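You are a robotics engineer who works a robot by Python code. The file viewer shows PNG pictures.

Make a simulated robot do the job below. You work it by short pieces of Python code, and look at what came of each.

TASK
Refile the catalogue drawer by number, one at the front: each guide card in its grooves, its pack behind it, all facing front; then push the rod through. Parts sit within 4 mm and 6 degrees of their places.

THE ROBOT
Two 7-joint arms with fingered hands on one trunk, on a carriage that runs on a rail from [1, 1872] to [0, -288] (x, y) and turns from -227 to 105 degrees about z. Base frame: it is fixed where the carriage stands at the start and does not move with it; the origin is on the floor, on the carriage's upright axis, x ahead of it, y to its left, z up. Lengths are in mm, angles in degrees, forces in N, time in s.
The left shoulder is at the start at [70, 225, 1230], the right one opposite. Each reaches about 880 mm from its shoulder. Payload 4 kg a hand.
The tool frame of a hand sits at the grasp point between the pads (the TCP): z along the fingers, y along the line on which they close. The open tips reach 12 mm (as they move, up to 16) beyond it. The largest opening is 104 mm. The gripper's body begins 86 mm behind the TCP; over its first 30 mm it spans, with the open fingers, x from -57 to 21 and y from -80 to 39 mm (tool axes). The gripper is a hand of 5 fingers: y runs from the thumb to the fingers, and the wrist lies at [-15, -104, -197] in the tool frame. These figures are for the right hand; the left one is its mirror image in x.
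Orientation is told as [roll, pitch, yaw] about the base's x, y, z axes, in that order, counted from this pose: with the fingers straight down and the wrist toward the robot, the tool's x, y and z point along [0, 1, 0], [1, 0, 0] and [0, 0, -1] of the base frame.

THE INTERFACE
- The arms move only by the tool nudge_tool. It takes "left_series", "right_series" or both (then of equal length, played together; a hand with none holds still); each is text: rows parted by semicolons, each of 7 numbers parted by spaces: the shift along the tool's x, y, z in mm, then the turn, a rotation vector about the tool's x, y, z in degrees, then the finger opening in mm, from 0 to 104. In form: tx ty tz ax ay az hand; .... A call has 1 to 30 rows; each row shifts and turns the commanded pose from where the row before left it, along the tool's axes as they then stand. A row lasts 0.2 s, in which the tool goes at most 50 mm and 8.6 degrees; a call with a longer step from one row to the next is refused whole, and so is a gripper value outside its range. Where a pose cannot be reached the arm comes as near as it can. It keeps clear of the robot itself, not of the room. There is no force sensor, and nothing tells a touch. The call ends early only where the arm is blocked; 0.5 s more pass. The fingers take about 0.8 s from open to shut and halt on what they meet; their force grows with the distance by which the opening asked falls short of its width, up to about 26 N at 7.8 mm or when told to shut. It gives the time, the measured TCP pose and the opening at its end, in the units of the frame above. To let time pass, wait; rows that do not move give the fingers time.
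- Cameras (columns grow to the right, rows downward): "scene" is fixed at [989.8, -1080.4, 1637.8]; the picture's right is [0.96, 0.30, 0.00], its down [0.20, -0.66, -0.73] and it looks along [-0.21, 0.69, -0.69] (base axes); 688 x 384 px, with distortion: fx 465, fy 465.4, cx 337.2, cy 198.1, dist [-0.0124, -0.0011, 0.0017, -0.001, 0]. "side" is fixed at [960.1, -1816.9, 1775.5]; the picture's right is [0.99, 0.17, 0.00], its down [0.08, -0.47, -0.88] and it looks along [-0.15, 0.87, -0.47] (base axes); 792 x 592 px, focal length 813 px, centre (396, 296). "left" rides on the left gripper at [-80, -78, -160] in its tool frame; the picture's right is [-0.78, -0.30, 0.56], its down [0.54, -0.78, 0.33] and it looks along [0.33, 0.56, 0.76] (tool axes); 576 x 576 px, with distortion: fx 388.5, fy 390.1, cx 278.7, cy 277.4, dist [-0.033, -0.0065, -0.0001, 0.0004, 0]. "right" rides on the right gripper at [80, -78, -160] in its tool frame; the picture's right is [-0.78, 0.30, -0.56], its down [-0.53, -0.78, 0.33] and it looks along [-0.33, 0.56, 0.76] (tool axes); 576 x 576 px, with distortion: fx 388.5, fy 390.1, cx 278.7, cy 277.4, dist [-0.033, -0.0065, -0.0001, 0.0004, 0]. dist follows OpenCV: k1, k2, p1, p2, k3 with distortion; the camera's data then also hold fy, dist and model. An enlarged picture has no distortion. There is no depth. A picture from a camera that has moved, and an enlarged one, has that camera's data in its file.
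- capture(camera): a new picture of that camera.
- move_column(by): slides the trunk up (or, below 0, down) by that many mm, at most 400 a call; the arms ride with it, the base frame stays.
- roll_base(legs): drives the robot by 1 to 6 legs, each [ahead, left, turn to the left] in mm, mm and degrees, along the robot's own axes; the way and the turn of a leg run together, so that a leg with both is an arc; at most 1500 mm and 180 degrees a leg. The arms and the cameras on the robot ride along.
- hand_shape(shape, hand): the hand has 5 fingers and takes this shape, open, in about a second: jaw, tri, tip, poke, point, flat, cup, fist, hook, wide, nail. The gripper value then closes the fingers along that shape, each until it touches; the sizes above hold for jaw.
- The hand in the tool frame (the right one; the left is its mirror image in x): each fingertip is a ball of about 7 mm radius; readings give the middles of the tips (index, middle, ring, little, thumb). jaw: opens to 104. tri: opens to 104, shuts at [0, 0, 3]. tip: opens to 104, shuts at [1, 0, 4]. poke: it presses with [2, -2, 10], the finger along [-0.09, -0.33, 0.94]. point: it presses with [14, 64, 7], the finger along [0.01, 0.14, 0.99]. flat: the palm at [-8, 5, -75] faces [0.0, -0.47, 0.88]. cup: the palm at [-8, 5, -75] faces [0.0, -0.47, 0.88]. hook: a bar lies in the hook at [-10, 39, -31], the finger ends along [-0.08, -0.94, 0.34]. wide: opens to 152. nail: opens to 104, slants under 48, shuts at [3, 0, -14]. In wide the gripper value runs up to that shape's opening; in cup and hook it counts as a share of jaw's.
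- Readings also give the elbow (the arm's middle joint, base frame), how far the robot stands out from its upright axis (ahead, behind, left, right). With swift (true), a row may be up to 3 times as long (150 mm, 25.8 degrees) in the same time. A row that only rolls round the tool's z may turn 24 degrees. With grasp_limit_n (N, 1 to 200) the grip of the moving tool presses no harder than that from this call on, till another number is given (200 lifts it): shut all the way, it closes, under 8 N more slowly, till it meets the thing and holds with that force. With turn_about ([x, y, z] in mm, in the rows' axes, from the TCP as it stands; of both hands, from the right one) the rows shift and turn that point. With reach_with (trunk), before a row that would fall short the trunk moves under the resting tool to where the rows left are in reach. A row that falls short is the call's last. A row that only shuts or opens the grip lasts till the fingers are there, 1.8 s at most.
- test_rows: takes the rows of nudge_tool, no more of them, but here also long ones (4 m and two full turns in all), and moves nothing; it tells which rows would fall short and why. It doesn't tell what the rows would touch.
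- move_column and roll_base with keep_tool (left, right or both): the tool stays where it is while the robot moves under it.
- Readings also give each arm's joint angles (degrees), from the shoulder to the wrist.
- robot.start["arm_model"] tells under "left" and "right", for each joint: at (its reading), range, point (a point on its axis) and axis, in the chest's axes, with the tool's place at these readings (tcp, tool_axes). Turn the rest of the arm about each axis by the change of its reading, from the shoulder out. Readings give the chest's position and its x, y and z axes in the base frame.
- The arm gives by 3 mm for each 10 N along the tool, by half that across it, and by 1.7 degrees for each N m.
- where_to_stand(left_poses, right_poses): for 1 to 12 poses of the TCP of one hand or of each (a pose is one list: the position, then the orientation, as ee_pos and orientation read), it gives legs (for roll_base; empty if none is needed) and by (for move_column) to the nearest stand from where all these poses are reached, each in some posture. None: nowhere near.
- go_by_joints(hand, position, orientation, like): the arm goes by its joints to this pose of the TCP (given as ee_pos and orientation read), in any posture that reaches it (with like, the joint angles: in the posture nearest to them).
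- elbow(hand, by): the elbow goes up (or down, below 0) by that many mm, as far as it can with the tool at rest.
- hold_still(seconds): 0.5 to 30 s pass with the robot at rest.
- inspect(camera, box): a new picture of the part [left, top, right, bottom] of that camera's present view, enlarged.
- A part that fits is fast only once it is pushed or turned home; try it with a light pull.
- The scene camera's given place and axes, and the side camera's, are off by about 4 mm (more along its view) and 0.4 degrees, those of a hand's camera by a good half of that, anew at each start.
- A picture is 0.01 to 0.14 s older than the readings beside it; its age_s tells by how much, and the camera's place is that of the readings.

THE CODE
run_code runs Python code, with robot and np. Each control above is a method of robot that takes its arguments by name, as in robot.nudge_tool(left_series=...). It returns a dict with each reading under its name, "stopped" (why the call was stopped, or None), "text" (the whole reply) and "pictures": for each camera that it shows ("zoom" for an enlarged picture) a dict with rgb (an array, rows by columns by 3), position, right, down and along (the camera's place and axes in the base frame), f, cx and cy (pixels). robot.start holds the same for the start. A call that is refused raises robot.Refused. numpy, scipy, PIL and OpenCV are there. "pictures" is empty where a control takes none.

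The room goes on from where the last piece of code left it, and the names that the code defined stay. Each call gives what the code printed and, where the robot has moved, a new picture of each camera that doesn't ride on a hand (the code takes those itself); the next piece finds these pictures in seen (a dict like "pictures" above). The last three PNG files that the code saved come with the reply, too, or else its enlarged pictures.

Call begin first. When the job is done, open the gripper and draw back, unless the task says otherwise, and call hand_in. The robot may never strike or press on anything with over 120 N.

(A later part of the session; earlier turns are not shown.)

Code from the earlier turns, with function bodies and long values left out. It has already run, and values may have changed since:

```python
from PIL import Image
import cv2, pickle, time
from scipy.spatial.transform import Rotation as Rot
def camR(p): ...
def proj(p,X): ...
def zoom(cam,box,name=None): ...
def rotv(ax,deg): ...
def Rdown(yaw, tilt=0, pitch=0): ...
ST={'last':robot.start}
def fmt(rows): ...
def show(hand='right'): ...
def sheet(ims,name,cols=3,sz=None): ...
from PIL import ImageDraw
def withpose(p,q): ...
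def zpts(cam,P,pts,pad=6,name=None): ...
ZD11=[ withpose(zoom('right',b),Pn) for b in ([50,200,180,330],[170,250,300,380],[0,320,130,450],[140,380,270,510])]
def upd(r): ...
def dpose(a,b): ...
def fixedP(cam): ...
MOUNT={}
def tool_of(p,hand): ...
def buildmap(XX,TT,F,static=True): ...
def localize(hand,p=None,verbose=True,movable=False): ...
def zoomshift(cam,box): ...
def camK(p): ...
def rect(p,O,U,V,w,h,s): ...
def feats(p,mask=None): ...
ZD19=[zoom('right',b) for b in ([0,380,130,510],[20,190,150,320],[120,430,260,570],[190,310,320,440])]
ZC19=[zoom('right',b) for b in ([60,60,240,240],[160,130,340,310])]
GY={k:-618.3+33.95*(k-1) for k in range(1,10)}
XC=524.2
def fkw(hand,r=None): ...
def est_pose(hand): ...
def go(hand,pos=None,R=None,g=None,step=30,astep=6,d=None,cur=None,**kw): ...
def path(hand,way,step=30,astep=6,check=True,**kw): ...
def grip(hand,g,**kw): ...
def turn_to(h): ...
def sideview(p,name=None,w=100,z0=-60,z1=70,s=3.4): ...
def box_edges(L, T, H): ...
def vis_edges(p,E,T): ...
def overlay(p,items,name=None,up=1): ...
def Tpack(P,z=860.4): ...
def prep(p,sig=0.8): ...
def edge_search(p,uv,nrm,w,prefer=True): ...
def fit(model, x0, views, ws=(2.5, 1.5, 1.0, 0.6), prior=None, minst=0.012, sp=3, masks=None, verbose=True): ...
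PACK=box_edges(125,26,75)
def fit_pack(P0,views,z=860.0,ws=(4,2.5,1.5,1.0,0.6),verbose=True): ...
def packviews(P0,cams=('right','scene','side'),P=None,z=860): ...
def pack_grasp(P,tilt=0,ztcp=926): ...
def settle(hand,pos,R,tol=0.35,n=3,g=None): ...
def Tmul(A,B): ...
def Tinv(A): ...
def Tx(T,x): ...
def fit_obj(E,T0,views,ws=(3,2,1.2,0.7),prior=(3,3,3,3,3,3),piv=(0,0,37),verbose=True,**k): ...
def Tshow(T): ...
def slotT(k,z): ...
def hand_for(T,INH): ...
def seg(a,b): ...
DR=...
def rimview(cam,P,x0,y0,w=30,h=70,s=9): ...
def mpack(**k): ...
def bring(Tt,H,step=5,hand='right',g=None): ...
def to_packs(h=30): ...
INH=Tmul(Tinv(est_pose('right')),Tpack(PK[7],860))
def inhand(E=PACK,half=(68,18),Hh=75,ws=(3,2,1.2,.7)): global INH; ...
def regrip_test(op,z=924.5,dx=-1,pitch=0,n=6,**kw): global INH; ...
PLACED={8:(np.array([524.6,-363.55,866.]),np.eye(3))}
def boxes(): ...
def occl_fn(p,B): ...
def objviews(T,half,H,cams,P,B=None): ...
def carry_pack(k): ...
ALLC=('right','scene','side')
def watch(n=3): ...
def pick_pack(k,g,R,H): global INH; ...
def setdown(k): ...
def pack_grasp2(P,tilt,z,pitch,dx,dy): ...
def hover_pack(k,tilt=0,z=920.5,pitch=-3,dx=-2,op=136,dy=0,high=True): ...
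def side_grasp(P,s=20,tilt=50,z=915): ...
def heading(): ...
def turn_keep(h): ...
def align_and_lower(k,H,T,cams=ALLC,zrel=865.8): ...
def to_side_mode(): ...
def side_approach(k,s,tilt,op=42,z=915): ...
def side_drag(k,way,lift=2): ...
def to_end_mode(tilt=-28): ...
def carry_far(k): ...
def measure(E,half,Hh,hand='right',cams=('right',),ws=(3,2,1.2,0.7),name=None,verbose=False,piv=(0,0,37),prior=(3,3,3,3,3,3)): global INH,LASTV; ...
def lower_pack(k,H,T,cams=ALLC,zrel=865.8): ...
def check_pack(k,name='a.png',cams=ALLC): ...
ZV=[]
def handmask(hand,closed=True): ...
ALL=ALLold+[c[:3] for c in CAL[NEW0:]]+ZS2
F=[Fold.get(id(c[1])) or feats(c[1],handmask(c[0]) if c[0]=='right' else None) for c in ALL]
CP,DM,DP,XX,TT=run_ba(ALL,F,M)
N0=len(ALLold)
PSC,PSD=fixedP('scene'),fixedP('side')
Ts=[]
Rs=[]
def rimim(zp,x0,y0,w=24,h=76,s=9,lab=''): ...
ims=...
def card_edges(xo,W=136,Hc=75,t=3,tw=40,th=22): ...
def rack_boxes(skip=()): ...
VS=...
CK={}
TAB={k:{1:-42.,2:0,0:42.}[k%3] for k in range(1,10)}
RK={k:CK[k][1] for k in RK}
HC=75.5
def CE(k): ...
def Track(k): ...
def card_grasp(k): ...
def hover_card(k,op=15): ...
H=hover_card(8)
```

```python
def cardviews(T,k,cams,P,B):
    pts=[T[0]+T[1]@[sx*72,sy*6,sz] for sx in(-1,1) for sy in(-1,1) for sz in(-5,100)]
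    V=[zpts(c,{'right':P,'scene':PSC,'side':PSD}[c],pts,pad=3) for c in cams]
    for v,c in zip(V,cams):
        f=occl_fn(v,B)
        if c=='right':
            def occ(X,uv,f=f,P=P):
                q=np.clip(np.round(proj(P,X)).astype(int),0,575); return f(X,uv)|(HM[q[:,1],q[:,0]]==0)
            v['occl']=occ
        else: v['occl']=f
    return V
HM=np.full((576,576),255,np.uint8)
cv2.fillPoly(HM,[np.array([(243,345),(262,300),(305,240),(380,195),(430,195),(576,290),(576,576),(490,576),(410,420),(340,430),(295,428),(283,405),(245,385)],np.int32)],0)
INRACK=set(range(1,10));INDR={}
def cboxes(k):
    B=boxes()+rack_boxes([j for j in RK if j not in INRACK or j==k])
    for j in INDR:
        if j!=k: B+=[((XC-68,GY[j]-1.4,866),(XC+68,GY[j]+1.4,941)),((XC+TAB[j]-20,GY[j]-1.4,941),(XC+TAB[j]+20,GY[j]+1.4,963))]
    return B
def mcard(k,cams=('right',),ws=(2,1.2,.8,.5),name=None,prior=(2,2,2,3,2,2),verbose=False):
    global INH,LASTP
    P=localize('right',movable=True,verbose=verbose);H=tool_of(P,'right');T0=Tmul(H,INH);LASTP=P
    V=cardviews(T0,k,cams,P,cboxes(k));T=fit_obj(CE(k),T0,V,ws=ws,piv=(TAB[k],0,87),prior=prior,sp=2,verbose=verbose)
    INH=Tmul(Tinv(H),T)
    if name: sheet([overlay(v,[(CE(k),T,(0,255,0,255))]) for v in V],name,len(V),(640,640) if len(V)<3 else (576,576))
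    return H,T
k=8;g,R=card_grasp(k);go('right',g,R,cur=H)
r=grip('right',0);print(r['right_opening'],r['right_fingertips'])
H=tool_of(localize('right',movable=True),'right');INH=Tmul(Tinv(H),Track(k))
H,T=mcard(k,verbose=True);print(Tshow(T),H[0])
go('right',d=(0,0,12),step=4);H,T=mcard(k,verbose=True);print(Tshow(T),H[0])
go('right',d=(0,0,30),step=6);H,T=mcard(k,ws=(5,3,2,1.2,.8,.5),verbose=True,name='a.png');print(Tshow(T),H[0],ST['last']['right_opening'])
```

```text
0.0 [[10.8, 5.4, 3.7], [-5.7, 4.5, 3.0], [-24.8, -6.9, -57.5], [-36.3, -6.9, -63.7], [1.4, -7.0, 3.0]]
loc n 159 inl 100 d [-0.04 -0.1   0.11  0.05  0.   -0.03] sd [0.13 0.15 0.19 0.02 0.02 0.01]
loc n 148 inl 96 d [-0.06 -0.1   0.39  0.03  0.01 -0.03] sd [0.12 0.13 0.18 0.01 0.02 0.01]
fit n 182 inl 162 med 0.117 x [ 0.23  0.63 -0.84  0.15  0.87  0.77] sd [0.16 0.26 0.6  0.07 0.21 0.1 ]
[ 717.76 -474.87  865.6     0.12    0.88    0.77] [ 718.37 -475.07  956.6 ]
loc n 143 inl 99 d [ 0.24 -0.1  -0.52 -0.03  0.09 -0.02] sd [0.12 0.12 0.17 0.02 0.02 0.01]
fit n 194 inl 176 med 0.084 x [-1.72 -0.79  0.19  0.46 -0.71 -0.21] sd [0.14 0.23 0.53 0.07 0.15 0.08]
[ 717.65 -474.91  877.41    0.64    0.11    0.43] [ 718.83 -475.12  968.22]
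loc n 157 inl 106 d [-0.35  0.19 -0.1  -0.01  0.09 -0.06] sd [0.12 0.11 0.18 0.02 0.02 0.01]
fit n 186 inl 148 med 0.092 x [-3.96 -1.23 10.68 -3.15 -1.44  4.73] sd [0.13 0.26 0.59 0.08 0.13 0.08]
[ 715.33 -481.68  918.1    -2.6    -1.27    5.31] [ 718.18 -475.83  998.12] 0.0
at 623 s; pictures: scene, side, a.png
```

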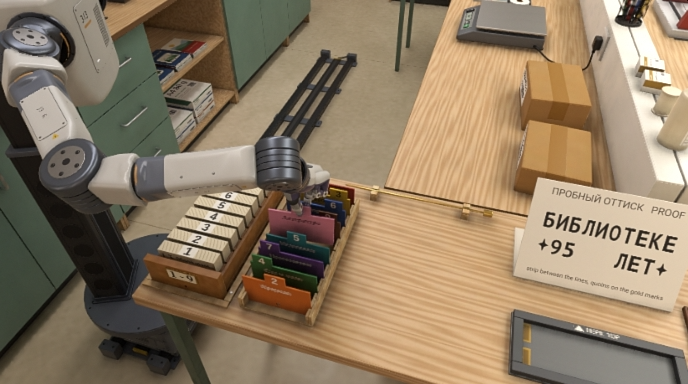

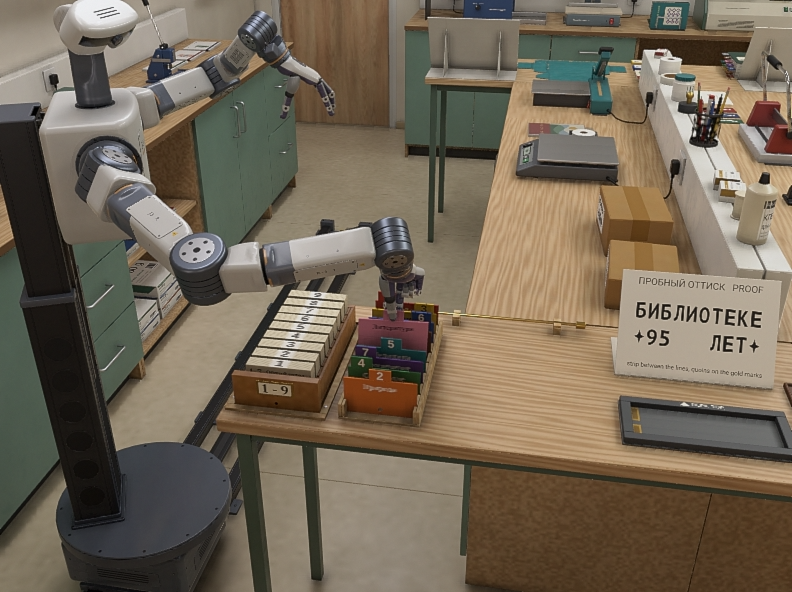

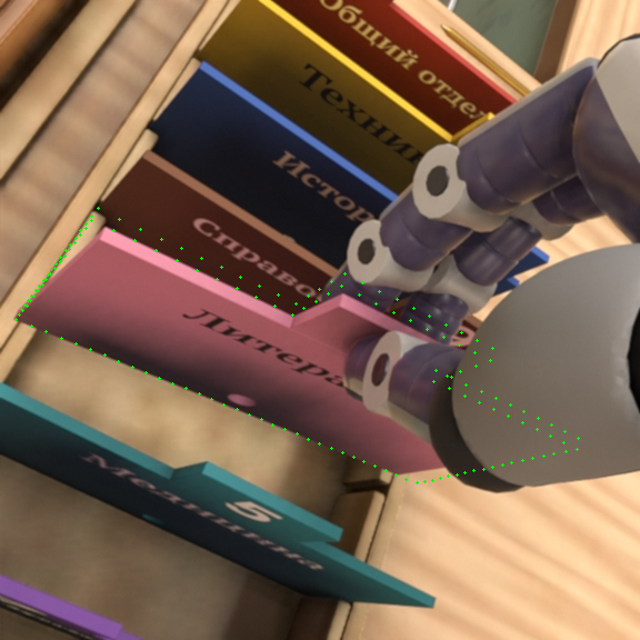

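```python
def edge_score(E,T,V,sp=2,w=0.5):
    sc=0;n=0
    for p in V:
        o=(np.array(p['position'])-T[0])@T[1];A=[];D=[]
        for a,b,ns in E:
            if any((o-a)@nn>0.03*np.linalg.norm(o-a) for nn in ns):
                L=np.linalg.norm(b-a);m=max(1,int(L/sp));t=((np.arange(m)+.5)/m)[:,None];A.append(a+(b-a)*t);D.append(np.tile((b-a)/L,(m,1)))
        X=T[0]+np.concatenate(A)@T[1].T;dv=np.concatenate(D)@T[1].T
        uv=proj(p,X);d=proj(p,X+dv*.5)-uv;nr=np.c_[-d[:,1],d[:,0]]/np.linalg.norm(d,axis=1)[:,None]
        s=p['f']/np.median((X-p['position'])@camR(p)[2]);off,st,ok=edge_search(p,uv,nr,max(1.5,w*s))
        vis=~p['occl'](X,uv) if p.get('occl') else np.ones(len(X),bool)
        sc+=np.minimum(st*ok*vis,0.08).sum()/0.08;n+=vis.sum()
    return sc/max(n,1)
def rot_about(T,piv,rv):
    c=T[0]+T[1]@np.array(piv,float);dR=Rot.from_rotvec(np.radians(rv)).as_matrix();return c+dR@(T[0]-c),dR@T[1]
def multifit(k,T0,V,sw=(-9,-6,-3,0,3,6),yw=(-3,0,3,6)):
    piv=(TAB[k],0,87);res=[]
    for a in sw:
        for b in yw:
            Ta=rot_about(T0,piv,[a,0,b])
            try: T=fit_obj(CE(k),Ta,V,ws=(2.5,1.5,.8),piv=piv,prior=(.3,.3,.3,3,2,3),sp=4,verbose=False)
            except Exception as e: continue
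            res.append((edge_score(CE(k),T,V),T))
    res.sort(key=lambda r:-r[0]);print('scores',[round(r[0],2) for r in res[:6]])
    return fit_obj(CE(k),res[0][1],V,ws=(1.5,1,.6,.5),piv=piv,sp=2,prior=(2,2,2,3,2,2),verbose=False)
t0=time.time()
P=localize('right',movable=True);H=tool_of(P,'right');T0=(H[0]+[0.5,0,-90.5],np.eye(3))
V=cardviews(T0,8,ALLC,P,cboxes(8));T=multifit(8,T0,V);print(Tshow(T),time.time()-t0,ST['last']['right_fingertips'])
INH=Tmul(Tinv(H),T)
sheet([overlay(v,[(CE(8),T,(0,255,0,255))]) for v in V],'a.png',3,(576,576))
```

```text
loc n 158 inl 113 d [-0.33  0.17 -0.05 -0.01  0.1  -0.06] sd [0.12 0.11 0.17 0.02 0.02 0.01]
scores [np.float64(0.95), np.float64(0.95), np.float64(0.78), np.float64(0.78), np.float64(0.72), np.float64(0.72)]
[ 714.71 -478.99  908.3    -1.12    1.88    6.3 ] 12.87410283088684 [[12.0, 3.7, 3.9], [-8.3, 6.5, 5.0], [-24.4, -4.6, -64.7], [-36.6, -5.2, -71.1], [1.4, -7.0, 3.0]]
at 623 s; pictures: a.png
```

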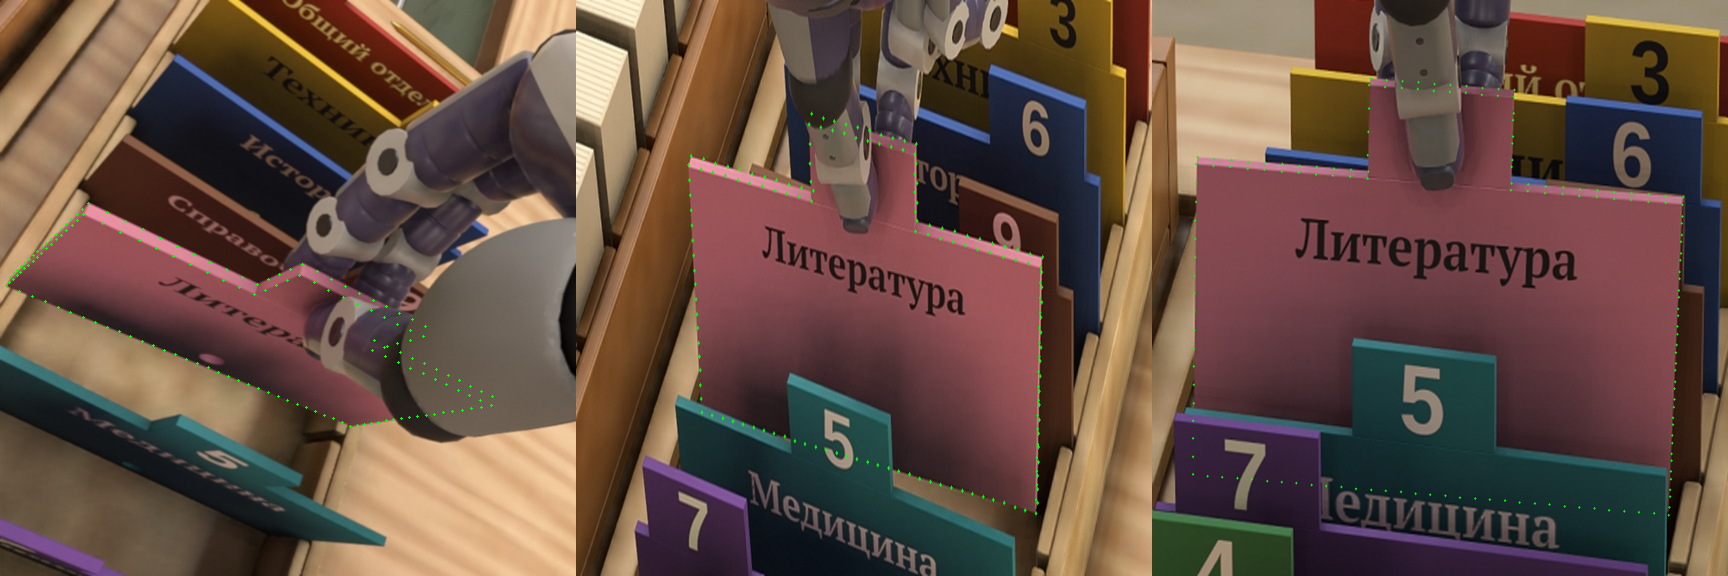

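```python
def mcard(k,cams=ALLC,ws=(2,1.2,.8,.5),name=None,prior=(2,2,2,3,2,2),verbose=False,minscore=0.8):
    global INH,LASTP,LASTV,SCORE
    P=localize('right',movable=True,verbose=verbose);H=tool_of(P,'right');T0=Tmul(H,INH);LASTP=P
    V=cardviews(T0,k,cams,P,cboxes(k));T=fit_obj(CE(k),T0,V,ws=ws,piv=(TAB[k],0,87),prior=prior,sp=2,verbose=verbose)
    SCORE=edge_score(CE(k),T,V)
    if SCORE<minscore:
        print('score',round(SCORE,2),'-> multistart');T2=multifit(k,T0,V,sw=(-4,-2,0,2,4),yw=(-6,-3,0,3,6));s2=edge_score(CE(k),T2,V)
        if s2>SCORE: T,SCORE=T2,s2
    INH=Tmul(Tinv(H),T);LASTV=V
    if name: sheet([overlay(v,[(CE(k),T,(0,255,0,255))]) for v in V],name,len(V),(640,640) if len(V)<3 else (576,576))
    return H,T
for i in range(6):
    r=upd(robot.hold_still(seconds=1));H,T=mcard(8,name='a.png');print(r['time_s'],Tshow(T),round(SCORE,2),r['right_fingertips'][:2],r['right_fingertips'][4])
```

```text
score 0.62 -> multistart
scores [np.float64(0.69), np.float64(0.66), np.float64(0.66), np.float64(0.65), np.float64(0.65), np.float64(0.65)]
624.0 [ 717.9  -481.37  907.32   -4.17    0.73   -0.74] 0.76 [[6.9, 6.2, 4.2], [-7.9, 5.5, 4.3]] [-0.4, -5.8, 1.8]
625.0 [ 720.99 -482.33  908.16   -4.12   -1.42   -2.12] 0.95 [[6.9, 6.2, 4.2], [-7.9, 5.5, 4.3]] [-0.4, -5.8, 1.8]
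626.0 [ 721.22 -482.51  908.3    -4.11   -1.44   -1.78] 0.94 [[6.9, 6.2, 4.2], [-7.9, 5.5, 4.3]] [-0.4, -5.8, 1.8]
627.0 [ 721.21 -482.46  908.22   -4.17   -1.43   -1.7 ] 0.95 [[6.9, 6.2, 4.2], [-7.9, 5.5, 4.3]] [-0.4, -5.8, 1.8]
628.0 [ 722.68 -482.7   908.37   -4.32   -2.14   -2.41] 0.94 [[6.0, 6.3, 3.9], [-9.3, 5.3, 3.2]] [-1.0, -6.4, 1.3]
629.0 [ 723.04 -482.81  908.4    -4.4    -2.3    -2.69] 0.95 [[6.0, 6.3, 3.9], [-9.3, 5.3, 3.2]] [-1.0, -6.4, 1.3]
at 629 s; pictures: scene, side, a.png
```

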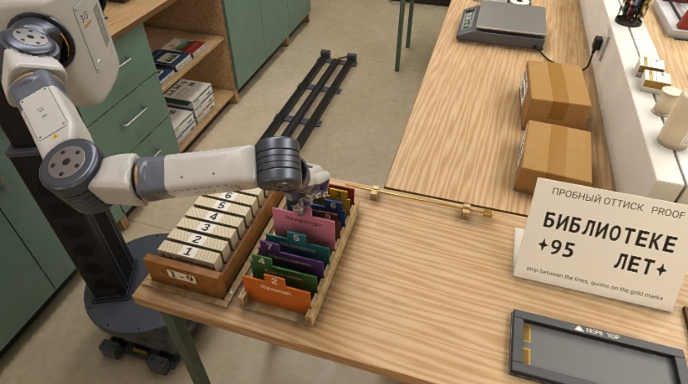

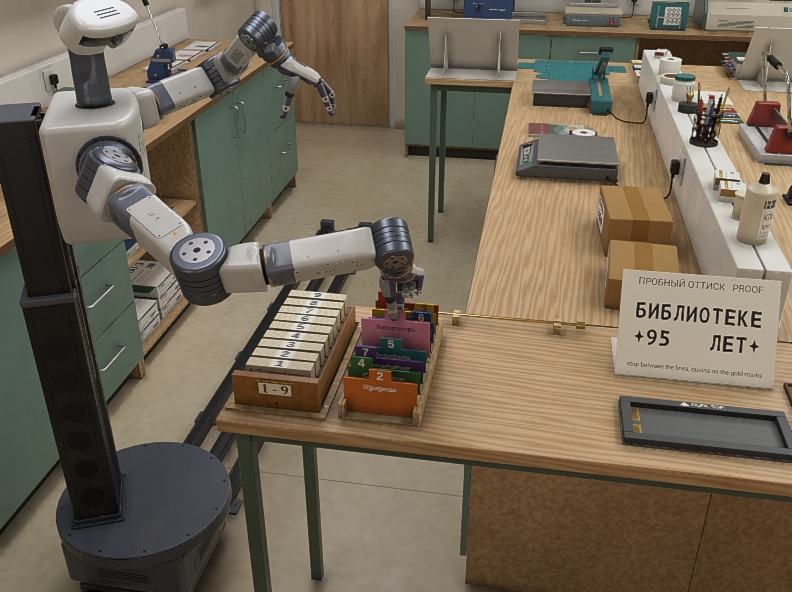

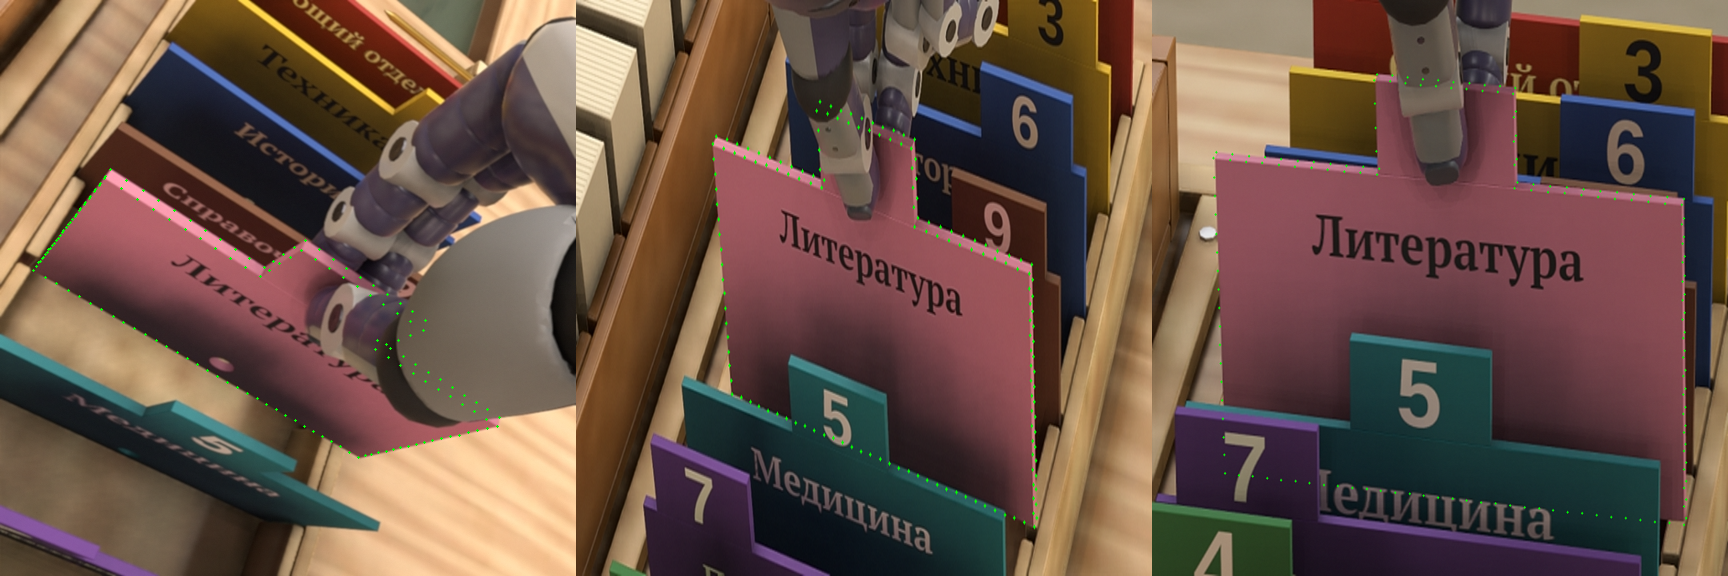

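```python
def cwatch(k,n=6,dt=1,cams=ALLC):
    for i in range(n):
        r=upd(robot.hold_still(seconds=dt));H,T=mcard(k,cams=cams,name='a.png');print(r['time_s'],Tshow(T),round(SCORE,2),r['right_opening'],r['right_fingertips'][:2],r['right_fingertips'][4])
    return H,T
H,T=cwatch(8,8,1.5)
```

```text
score 0.62 -> multistart
scores [np.float64(0.78), np.float64(0.77), np.float64(0.76), np.float64(0.76), np.float64(0.76), np.float64(0.74)]
630.5 [ 722.37 -483.75  909.21   -4.69   -0.84    4.61] 0.77 0.0 [[12.3, 1.7, 2.1], [-10.3, 6.6, 4.3]] [-3.1, -5.5, 1.8]
score 0.79 -> multistart
scores [np.float64(0.92), np.float64(0.9), np.float64(0.81), np.float64(0.79), np.float64(0.78), np.float64(0.76)]
632.0 [ 723.68 -490.93  909.26  -10.38   -1.48    3.3 ] 0.94 0.0 [[8.6, 5.2, 4.5], [-11.5, 5.5, 4.3]] [-3.1, -5.5, 1.8]
score 0.4 -> multistart
scores [np.float64(0.53), np.float64(0.52), np.float64(0.52), np.float64(0.52), np.float64(0.51), np.float64(0.5)]
633.5 [ 720.28 -496.51  910.81  -13.69   -0.08   -1.93] 0.52 0.0 [[10.5, 5.1, 4.0], [-6.6, 4.4, 3.3]] [2.4, -7.4, 2.8]
score 0.71 -> multistart
scores [np.float64(0.77), np.float64(0.74), np.float64(0.72), np.float64(0.71), np.float64(0.71), np.float64(0.71)]
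635.0 [ 718.93 -490.37  908.65  -10.28   -1.04   -0.73] 0.81 0.0 [[8.6, 4.9, 3.6], [-8.0, 5.1, 4.2]] [1.3, -6.1, 2.8]
score 0.78 -> multistart
scores [np.float64(0.95), np.float64(0.87), np.float64(0.85), np.float64(0.83), np.float64(0.82), np.float64(0.79)]
636.5 [ 718.68 -481.67  908.18   -3.43   -0.7     0.52] 0.95 0.0 [[10.1, 5.5, 3.5], [-8.3, 5.4, 3.3]] [0.0, -6.9, 2.8]
638.0 [ 718.67 -481.63  908.15   -3.44   -0.68    0.52] 0.95 0.0 [[10.1, 5.5, 3.5], [-8.3, 5.4, 3.3]] [0.0, -6.9, 2.8]
639.5 [ 717.57 -481.89  908.03   -3.72    0.14    1.16] 0.94 0.0 [[10.1, 5.5, 3.5], [-8.5, 5.3, 4.4]] [0.0, -6.9, 2.8]
641.0 [ 717.58 -481.94  908.06   -3.71    0.16    1.2 ] 0.95 0.0 [[10.1, 5.5, 3.5], [-8.5, 5.3, 4.4]] [0.0, -6.9, 2.8]
at 641 s; pictures: scene, side, a.png
```

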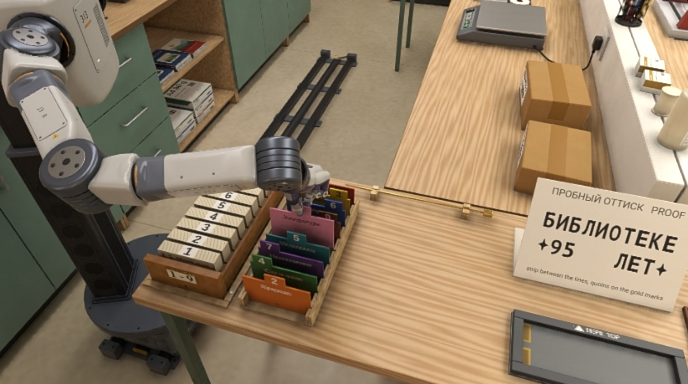

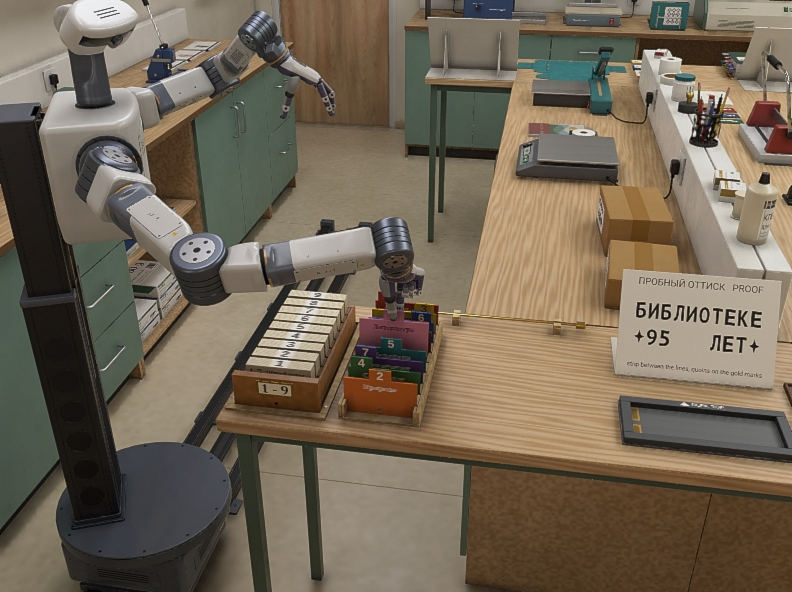

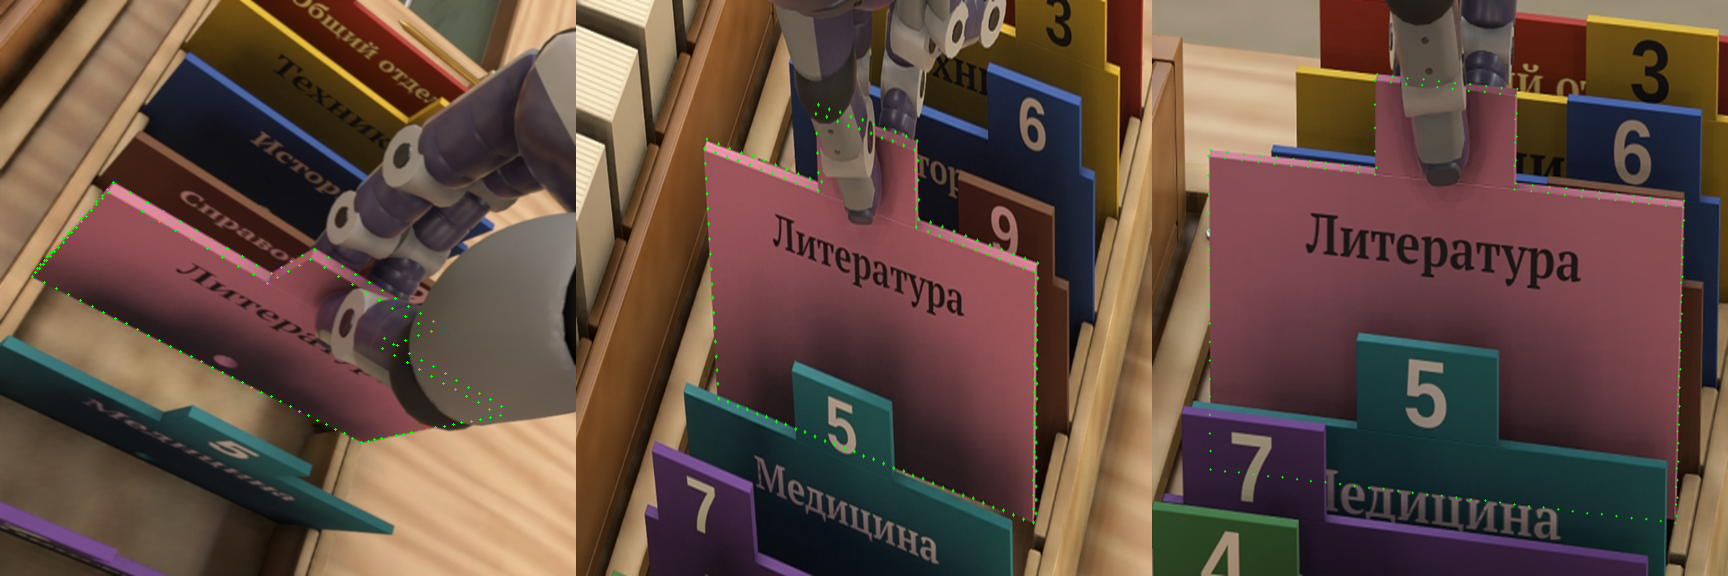

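```python
r=grip('right',0,grasp_limit_n=7)
H,T=cwatch(8,8,1.2)
```

```text
score 0.79 -> multistart
scores [np.float64(0.96), np.float64(0.95), np.float64(0.95), np.float64(0.95), np.float64(0.88), np.float64(0.85)]
642.8 [ 719.84 -481.13  907.33   -2.97   -0.55    4.82] 0.95 0.0 [[8.9, 4.4, 4.5], [-8.8, 7.6, 4.5]] [-0.7, -8.6, 3.1]
644.0 [ 719.77 -481.05  907.3    -2.93   -0.58    4.54] 0.95 0.0 [[8.9, 4.4, 4.5], [-8.8, 5.9, 4.5]] [-0.7, -8.6, 3.1]
645.2 [ 719.7  -481.11  907.34   -2.89   -0.54    4.38] 0.96 0.0 [[8.9, 4.4, 4.5], [-8.8, 5.9, 4.5]] [-0.7, -8.6, 3.1]
646.4 [ 719.61 -480.8   907.24   -2.75   -0.67    3.62] 0.95 0.0 [[8.9, 4.4, 4.5], [-8.8, 5.9, 4.5]] [-0.2, -7.8, 3.0]
647.6 [ 719.59 -480.82  907.25   -2.79   -0.67    3.59] 0.94 0.0 [[8.9, 4.4, 4.5], [-8.8, 5.9, 4.5]] [-0.2, -7.8, 3.0]
648.8 [ 719.58 -480.74  907.17   -2.78   -0.67    3.61] 0.94 0.0 [[8.9, 4.4, 4.5], [-8.8, 5.9, 4.5]] [-0.2, -7.8, 3.0]
650.0 [ 719.59 -480.81  907.22   -2.77   -0.67    3.62] 0.94 0.0 [[8.9, 4.4, 4.5], [-8.8, 5.9, 4.5]] [-0.2, -7.8, 3.0]
651.2 [ 719.59 -480.78  907.2    -2.76   -0.67    3.61] 0.94 0.0 [[8.9, 4.4, 4.5], [-8.8, 5.9, 4.5]] [-0.2, -7.8, 3.0]
at 651 s; pictures: scene, side, a.png
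```

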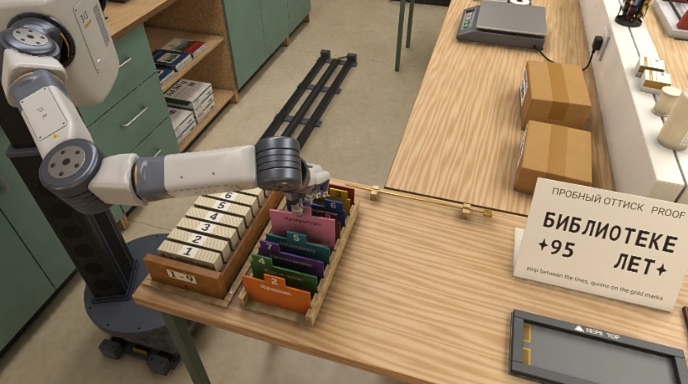

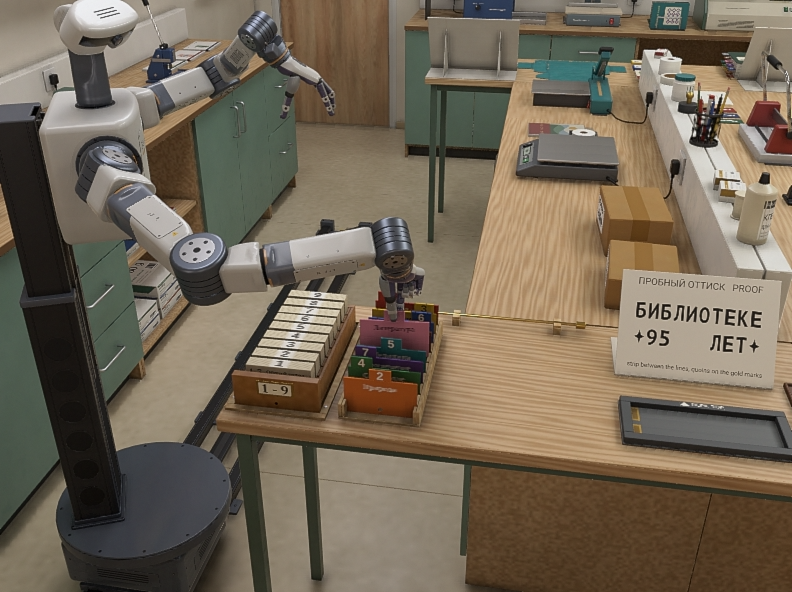

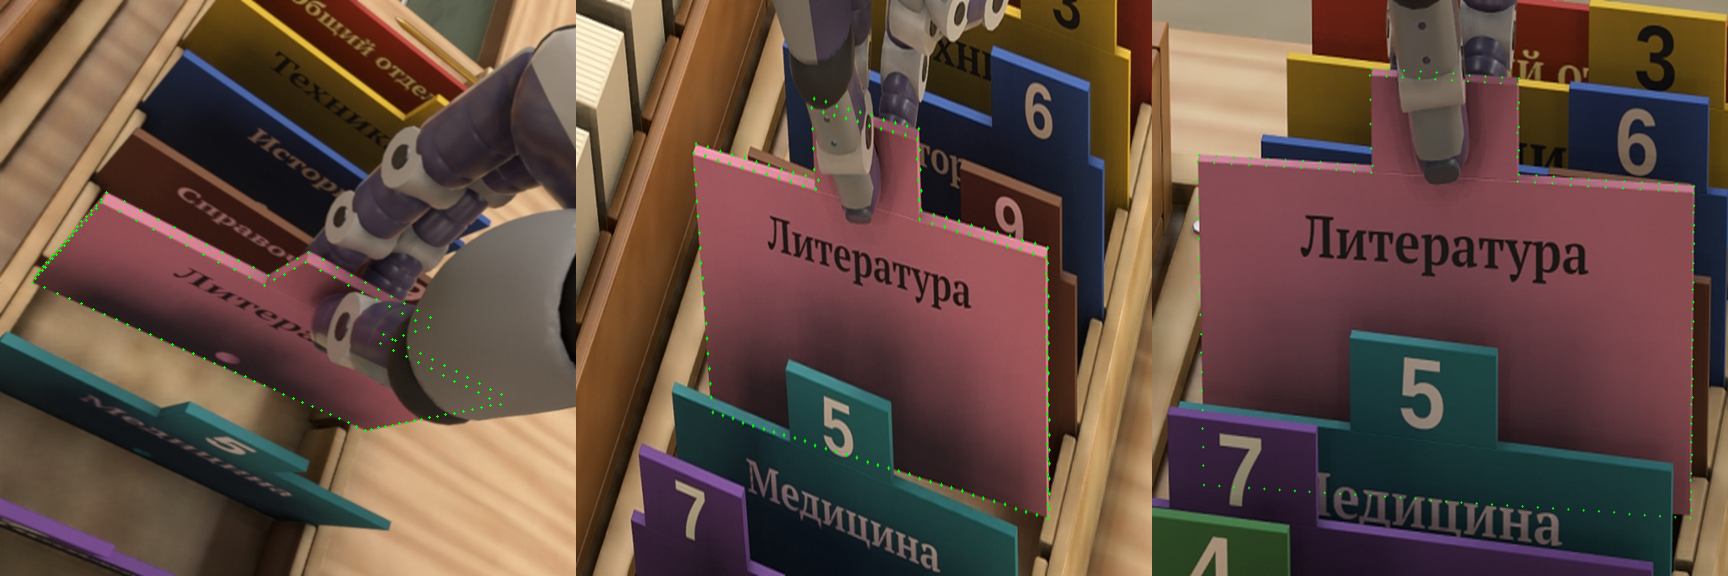

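```python
def grooveT(k,z,dx=0,dy=0): return np.array([XC+dx,GY[k]+dy,z]),np.eye(3)
def cerr(k,T):
    L=T[0]+T[1]@[-68,0,0];Rr=T[0]+T[1]@[68,0,0];s=Tshow(T)
    return 'dx %.2f dyL %.2f dyR %.2f zL %.1f zR %.1f swing %.2f score %.2f'%(T[0][0]-XC,L[1]-GY[k],Rr[1]-GY[k],L[2],Rr[2],s[3],SCORE)
def carry_card(k,H,T):
    INRACK.discard(k)
    A=hand_for((np.array([T[0][0],T[0][1],976]),T[1]),INH);B=hand_for(grooveT(k,976),INH);C=hand_for(grooveT(k,968),INH)
    path('right',[(A[0],A[1],0,12),(B[0],B[1],0,22),(C[0],C[1],0,8)],astep=2)
    H,T=mcard(k,name='a.png');print(cerr(k,T));return H,T
H,T=carry_card(8,H,T)
for i in range(2):
    bring(grooveT(8,946),H,step=5);H,T=mcard(8,name='b.png');print(cerr(8,T))
show()
```

```text
dx -0.33 dyL 0.36 dyR -3.29 zL 968.1 zR 968.4 swing -1.47 score 0.89
dx 0.10 dyL -0.90 dyR 0.19 zL 946.3 zR 946.5 swing 0.10 score 0.90
dx -0.54 dyL -0.29 dyR -0.01 zL 945.8 zR 945.2 swing -0.09 score 0.94
right t 657.1 pos [523.5, -379.7, 1035.4] ori [1.2, -4.4, 87.2] open 0.0 q [48.8, 85.3, -47.8, 116.7, 113.2, -58.7, -38.6] elb [338.1, -750.8, 1212.4] chest [-0.2, -288.8, 1229.7] base [-0.9, -287.8, 25.2]
at 657 s; pictures: scene, side, a.png, b.png
```

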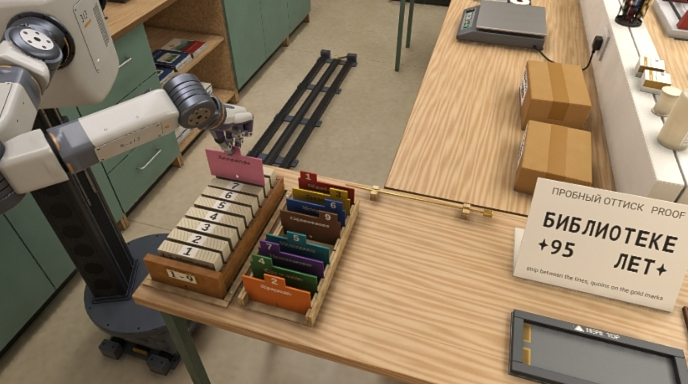

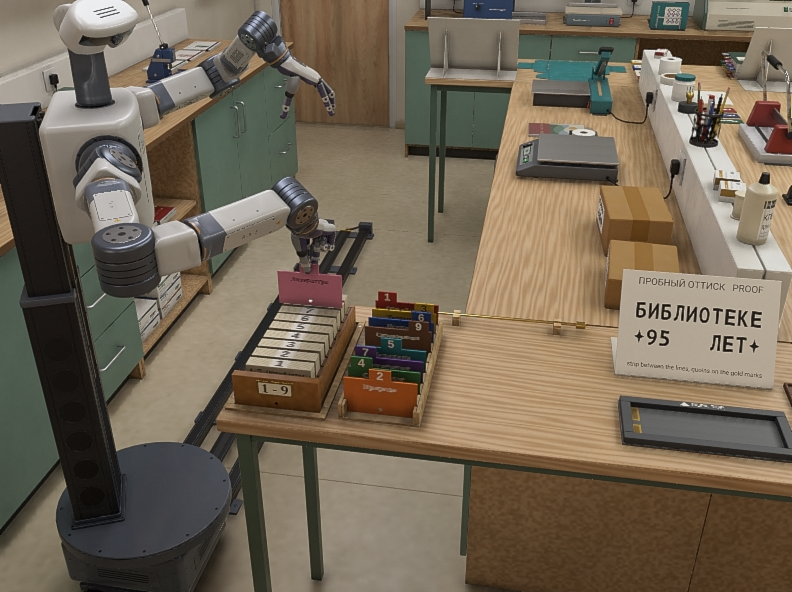

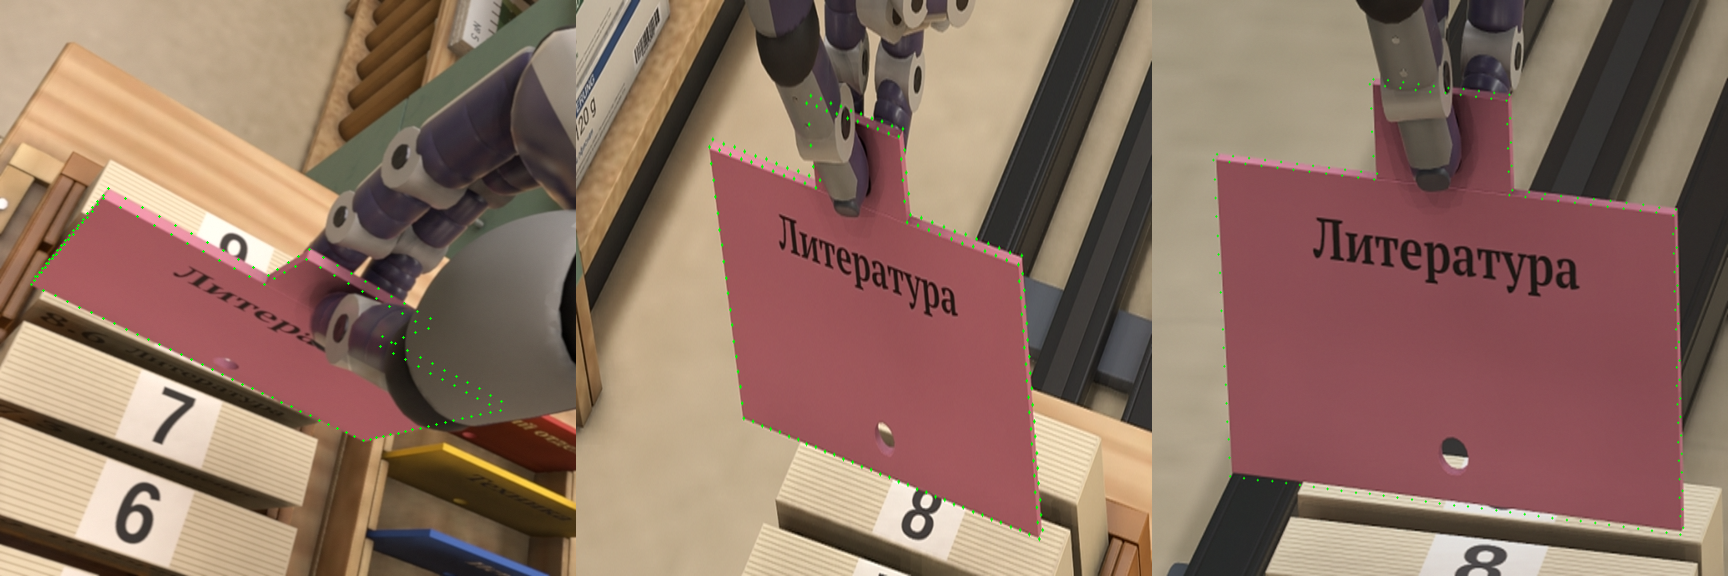

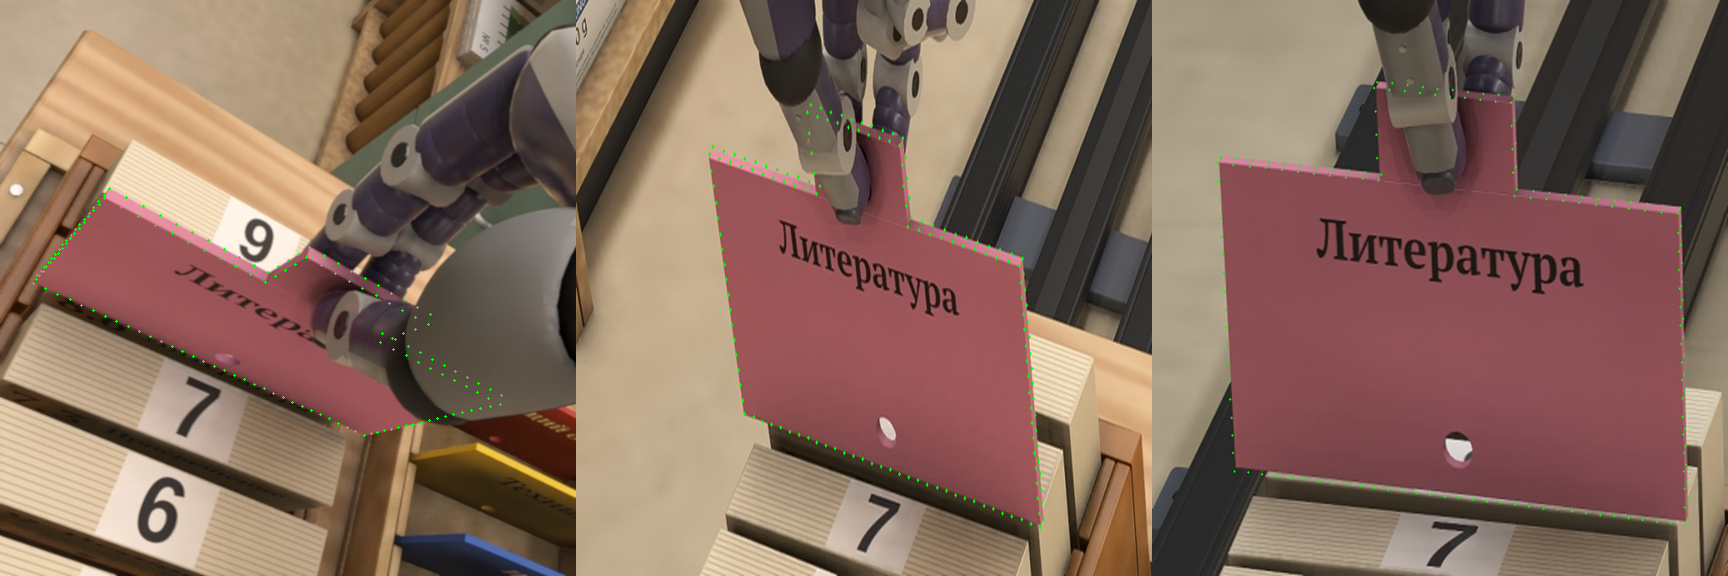

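```python
VH=[withpose(z,CP[N0+j]) for j in range(9) for z in ZV[j]]
for j in range(9):
    for v in VH[4*j:4*j+4]: v['_P']=CP[N0+j]
def mk_occ(v,B):
    f=occl_fn(v,B)
    def occ(X,uv):
        q=np.clip(np.round(proj(v['_P'],X)).astype(int),0,575); return f(X,uv)|(HM2[q[:,1],q[:,0]]==0)
    return occ
HM2=handmask('right')
for k in range(1,10):
    T0=PLACED.pop(k);B=boxes()
    for v in VH: v['occl']=mk_occ(v,B)
    def model(x,p): return box_edges(125,26,75),(np.array([x[0],x[1],x[3]]),rotv([0,0,1],x[2]+1e-9)),p
    x=fit(model,[T0[0][0],T0[0][1],0,866.1],VH,ws=(1.5,1,.6,.4),prior=np.array([2,2,2,1.]),verbose=False)
    PLACED[k]=(np.array([x[0],x[1],x[3]]),rotv([0,0,1],x[2]));print(k,x,'off',PLACED[k][0]-slotT(k,866)[0])
```

```text
1 [ 524.15 -600.99    0.38  866.9 ] off [-0.05  0.31  0.9 ]
2 [ 524.56 -567.49   -0.26  866.71] off [ 0.36 -0.14  0.71]
3 [ 525.05 -532.65    0.59  866.64] off [0.85 0.75 0.64]
4 [ 525.16 -499.33    0.38  866.72] off [0.96 0.12 0.72]
5 [ 525.36 -464.22   -0.58  866.51] off [1.16 1.28 0.51]
6 [ 524.88 -430.47   -0.39  866.81] off [0.68 1.08 0.81]
7 [ 524.34 -397.93    0.91  866.85] off [ 0.14 -0.33  0.85]
8 [ 524.96 -363.43    0.22  866.61] off [0.76 0.22 0.61]
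9 [ 523.95 -327.33   -0.46  866.61] off [-0.25  2.67  0.61]
at 657 s; pictures: none, as the robot has not moved
```

```python
WE=[]
for k,Tk in PLACED.items():
    for a,b,ns in PACK: WE.append((Tk[0]+Tk[1]@a,Tk[0]+Tk[1]@b,[Tk[1]@nn for nn in ns]))
WE+=DR[:4]
def cam_x(p,x):
    c=np.array([XC,-470,925.]);dR=Rot.from_rotvec(np.radians(x[3:])).as_matrix();q=dict(p)
    q['position']=c+dR@(p['position']-c)+x[:3];q['right'],q['down'],q['along']=camR(p)@dR.T;return q
for cam,Pf,idx in (('scene',PSC,(-5,-4,-3)),('side',PSD,(-2,-1))):
    Vv=[withpose(ALL[i][1],Pf) for i in idx]
    for v in Vv: v['occl']=occl_fn(v,boxes())
    x=fit(lambda x,p:(WE,(np.zeros(3),np.eye(3)),cam_x(p,x)),np.zeros(6),Vv,ws=(1.5,1,.7,.5),prior=np.array([1.5,1.5,1.5,.15,.15,.15]),sp=4)
    if cam=='scene': PSC=cam_x(PSC,x)
    else: PSD=cam_x(PSD,x)
H,T=mcard(8,verbose=True);print(cerr(8,T))
def model(x,p): return card_edges(x[9],W=x[6],Hc=x[7],th=x[8]),Tx(T,x),p
x=fit(model,[0]*6+[135.7,75.5,22,0],LASTV,ws=(1,.7,.5),prior=np.array([2.]*10),sp=2)
for v in LASTV: print(Tshow(fit_obj(CE(8),T,[v],ws=(1,.7,.5),piv=(0,0,0),sp=2,verbose=False))-Tshow(T))
```

```text
fit n 1815 inl 1630 med 0.131 x [ 1.09 -1.19  1.97 -0.05 -0.04  0.01] sd [0.09 0.12 0.14 0.01 0.02 0.01]
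fit n 1398 inl 1286 med 0.122 x [ 0.56 -3.01  1.6  -0.1  -0.11 -0.02] sd [0.13 0.44 0.27 0.01 0.02 0.01]
loc n 173 inl 130 d [ 0.37 -0.13  0.63  0.03  0.01  0.  ] sd [0.1  0.08 0.16 0.01 0.02 0.01]
fit n 875 inl 735 med 0.078 x [-0.16  0.21 -0.05  0.4   0.07  0.41] sd [0.03 0.04 0.04 0.03 0.03 0.03]
dx -0.75 dyL 0.01 dyR 1.27 zL 946.1 zR 945.3 swing 0.30 score 0.93
fit n 889 inl 755 med 0.078 x [  0.45  -0.94   0.69  -0.63  -0.26  -0.43 136.29  74.77  21.94   0.01] sd [0.04 0.05 0.05 0.05 0.03 0.04 0.06 0.07 0.06 0.05]
[-0.42 -1.6   2.08 -0.18 -0.16 -0.52]
[-0.49  0.7  -0.61 -0.04 -0.    0.12]
[-0.8   2.59 -1.39  0.19  0.09  0.04]
at 657 s; pictures: 1356_zoom.png, 1357_zoom.png, 1358_zoom.png
```

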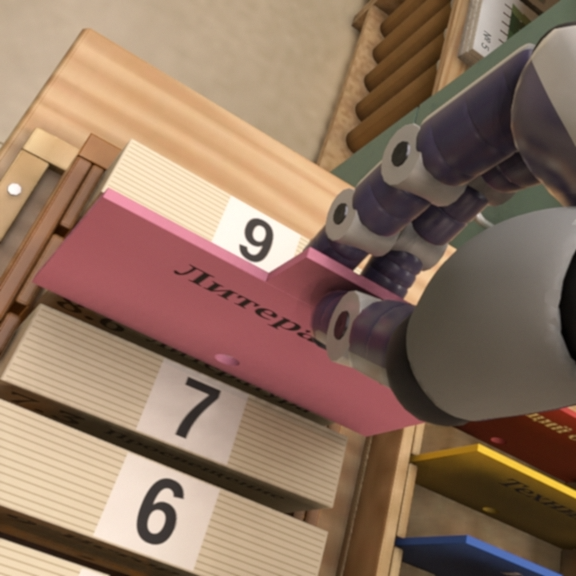

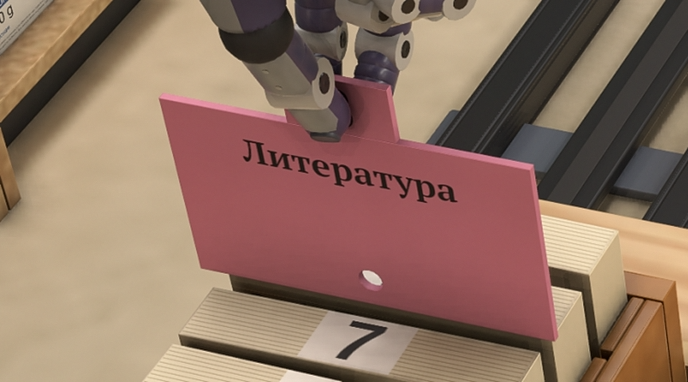

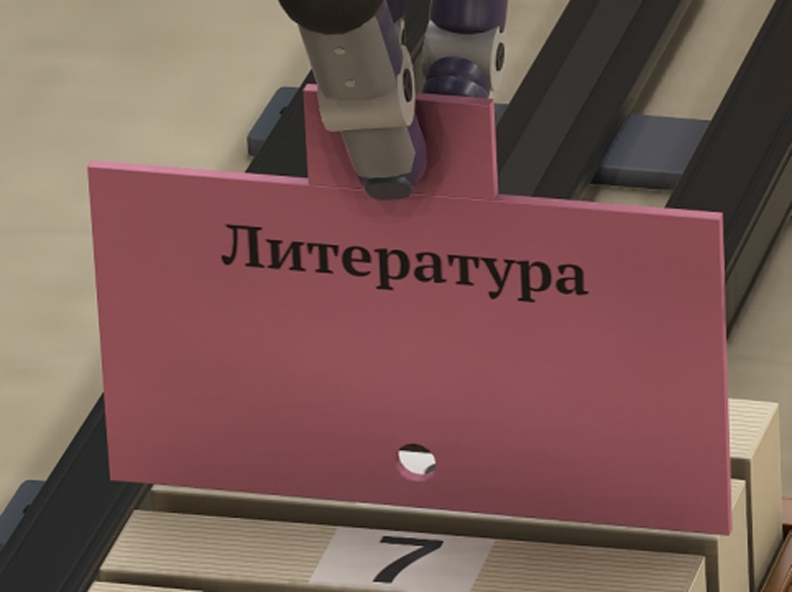

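```python
HC=75
def CE(k): return card_edges(TAB[k],W=136,Hc=75,th=22)
H,T=mcard(8,verbose=True);print(cerr(8,T))
bring(grooveT(8,930),H,step=4);H,T=mcard(8);print(cerr(8,T))
bring(grooveT(8,913.5),H,step=4);H,T=mcard(8,name='a.png');print(cerr(8,T))
def ends(k,T=None,name='b.png'):
    ims=[]
    for cam,P,x in (('right',LASTP,458),('scene',PSC,590),('side',PSD,590)):
        v=zpts(cam,P,[(x+a,GY[k]+b,912+c) for a in(-9,9) for b in(-9,9) for c in(-5,9)],pad=0)
        z=dict(v);z['rgb']=np.clip(v['rgb']*1.4,0,255).astype(np.uint8);im=Image.fromarray(z['rgb']);d=ImageDraw.Draw(im,'RGBA')
        xa,xb=(455.2,460.7) if x<500 else (587.7,593.2)
        for X in [(xx,GY[k]+s*2.1,910) for xx in(xa,xb) for s in(-1,1)]:
            u,w=proj(v,X)[0]+.5;d.ellipse([u-2,w-2,u+2,w+2],fill=(0,255,255,255))
        if T is not None:
            for s in(-1.5,1.5):
                u,w=proj(v,T[0]+T[1]@[np.sign(x-500)*68,s,0])[0]+.5;d.ellipse([u-2,w-2,u+2,w+2],fill=(0,255,0,255))
        c=proj(v,(x,GY[k],913))[0];s=v['f']/np.linalg.norm(np.array([x,GY[k],913])-v['position'])*14
        ims.append(im.crop((int(c[0]-s),int(c[1]-s),int(c[0]+s),int(c[1]+s))).resize((500,500),Image.BICUBIC))
    sheet(ims,name,3)
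ends(8,T)
```

```text
loc n 159 inl 127 d [ 0.34 -0.11  0.42  0.05  0.01 -0.  ] sd [0.11 0.08 0.17 0.01 0.02 0.01]
fit n 892 inl 768 med 0.084 x [ 0.05 -0.03  0.63 -0.43 -0.14 -0.25] sd [0.03 0.04 0.03 0.03 0.03 0.03]
dx -0.51 dyL -0.29 dyR 0.37 zL 946.3 zR 945.9 swing -0.12 score 0.95
dx 0.17 dyL -0.15 dyR -0.51 zL 930.0 zR 930.3 swing -0.26 score 0.94
dx 0.77 dyL -0.03 dyR -0.04 zL 913.3 zR 913.5 swing -0.32 score 0.93
at 660 s; pictures: scene, side, a.png, b.png
```

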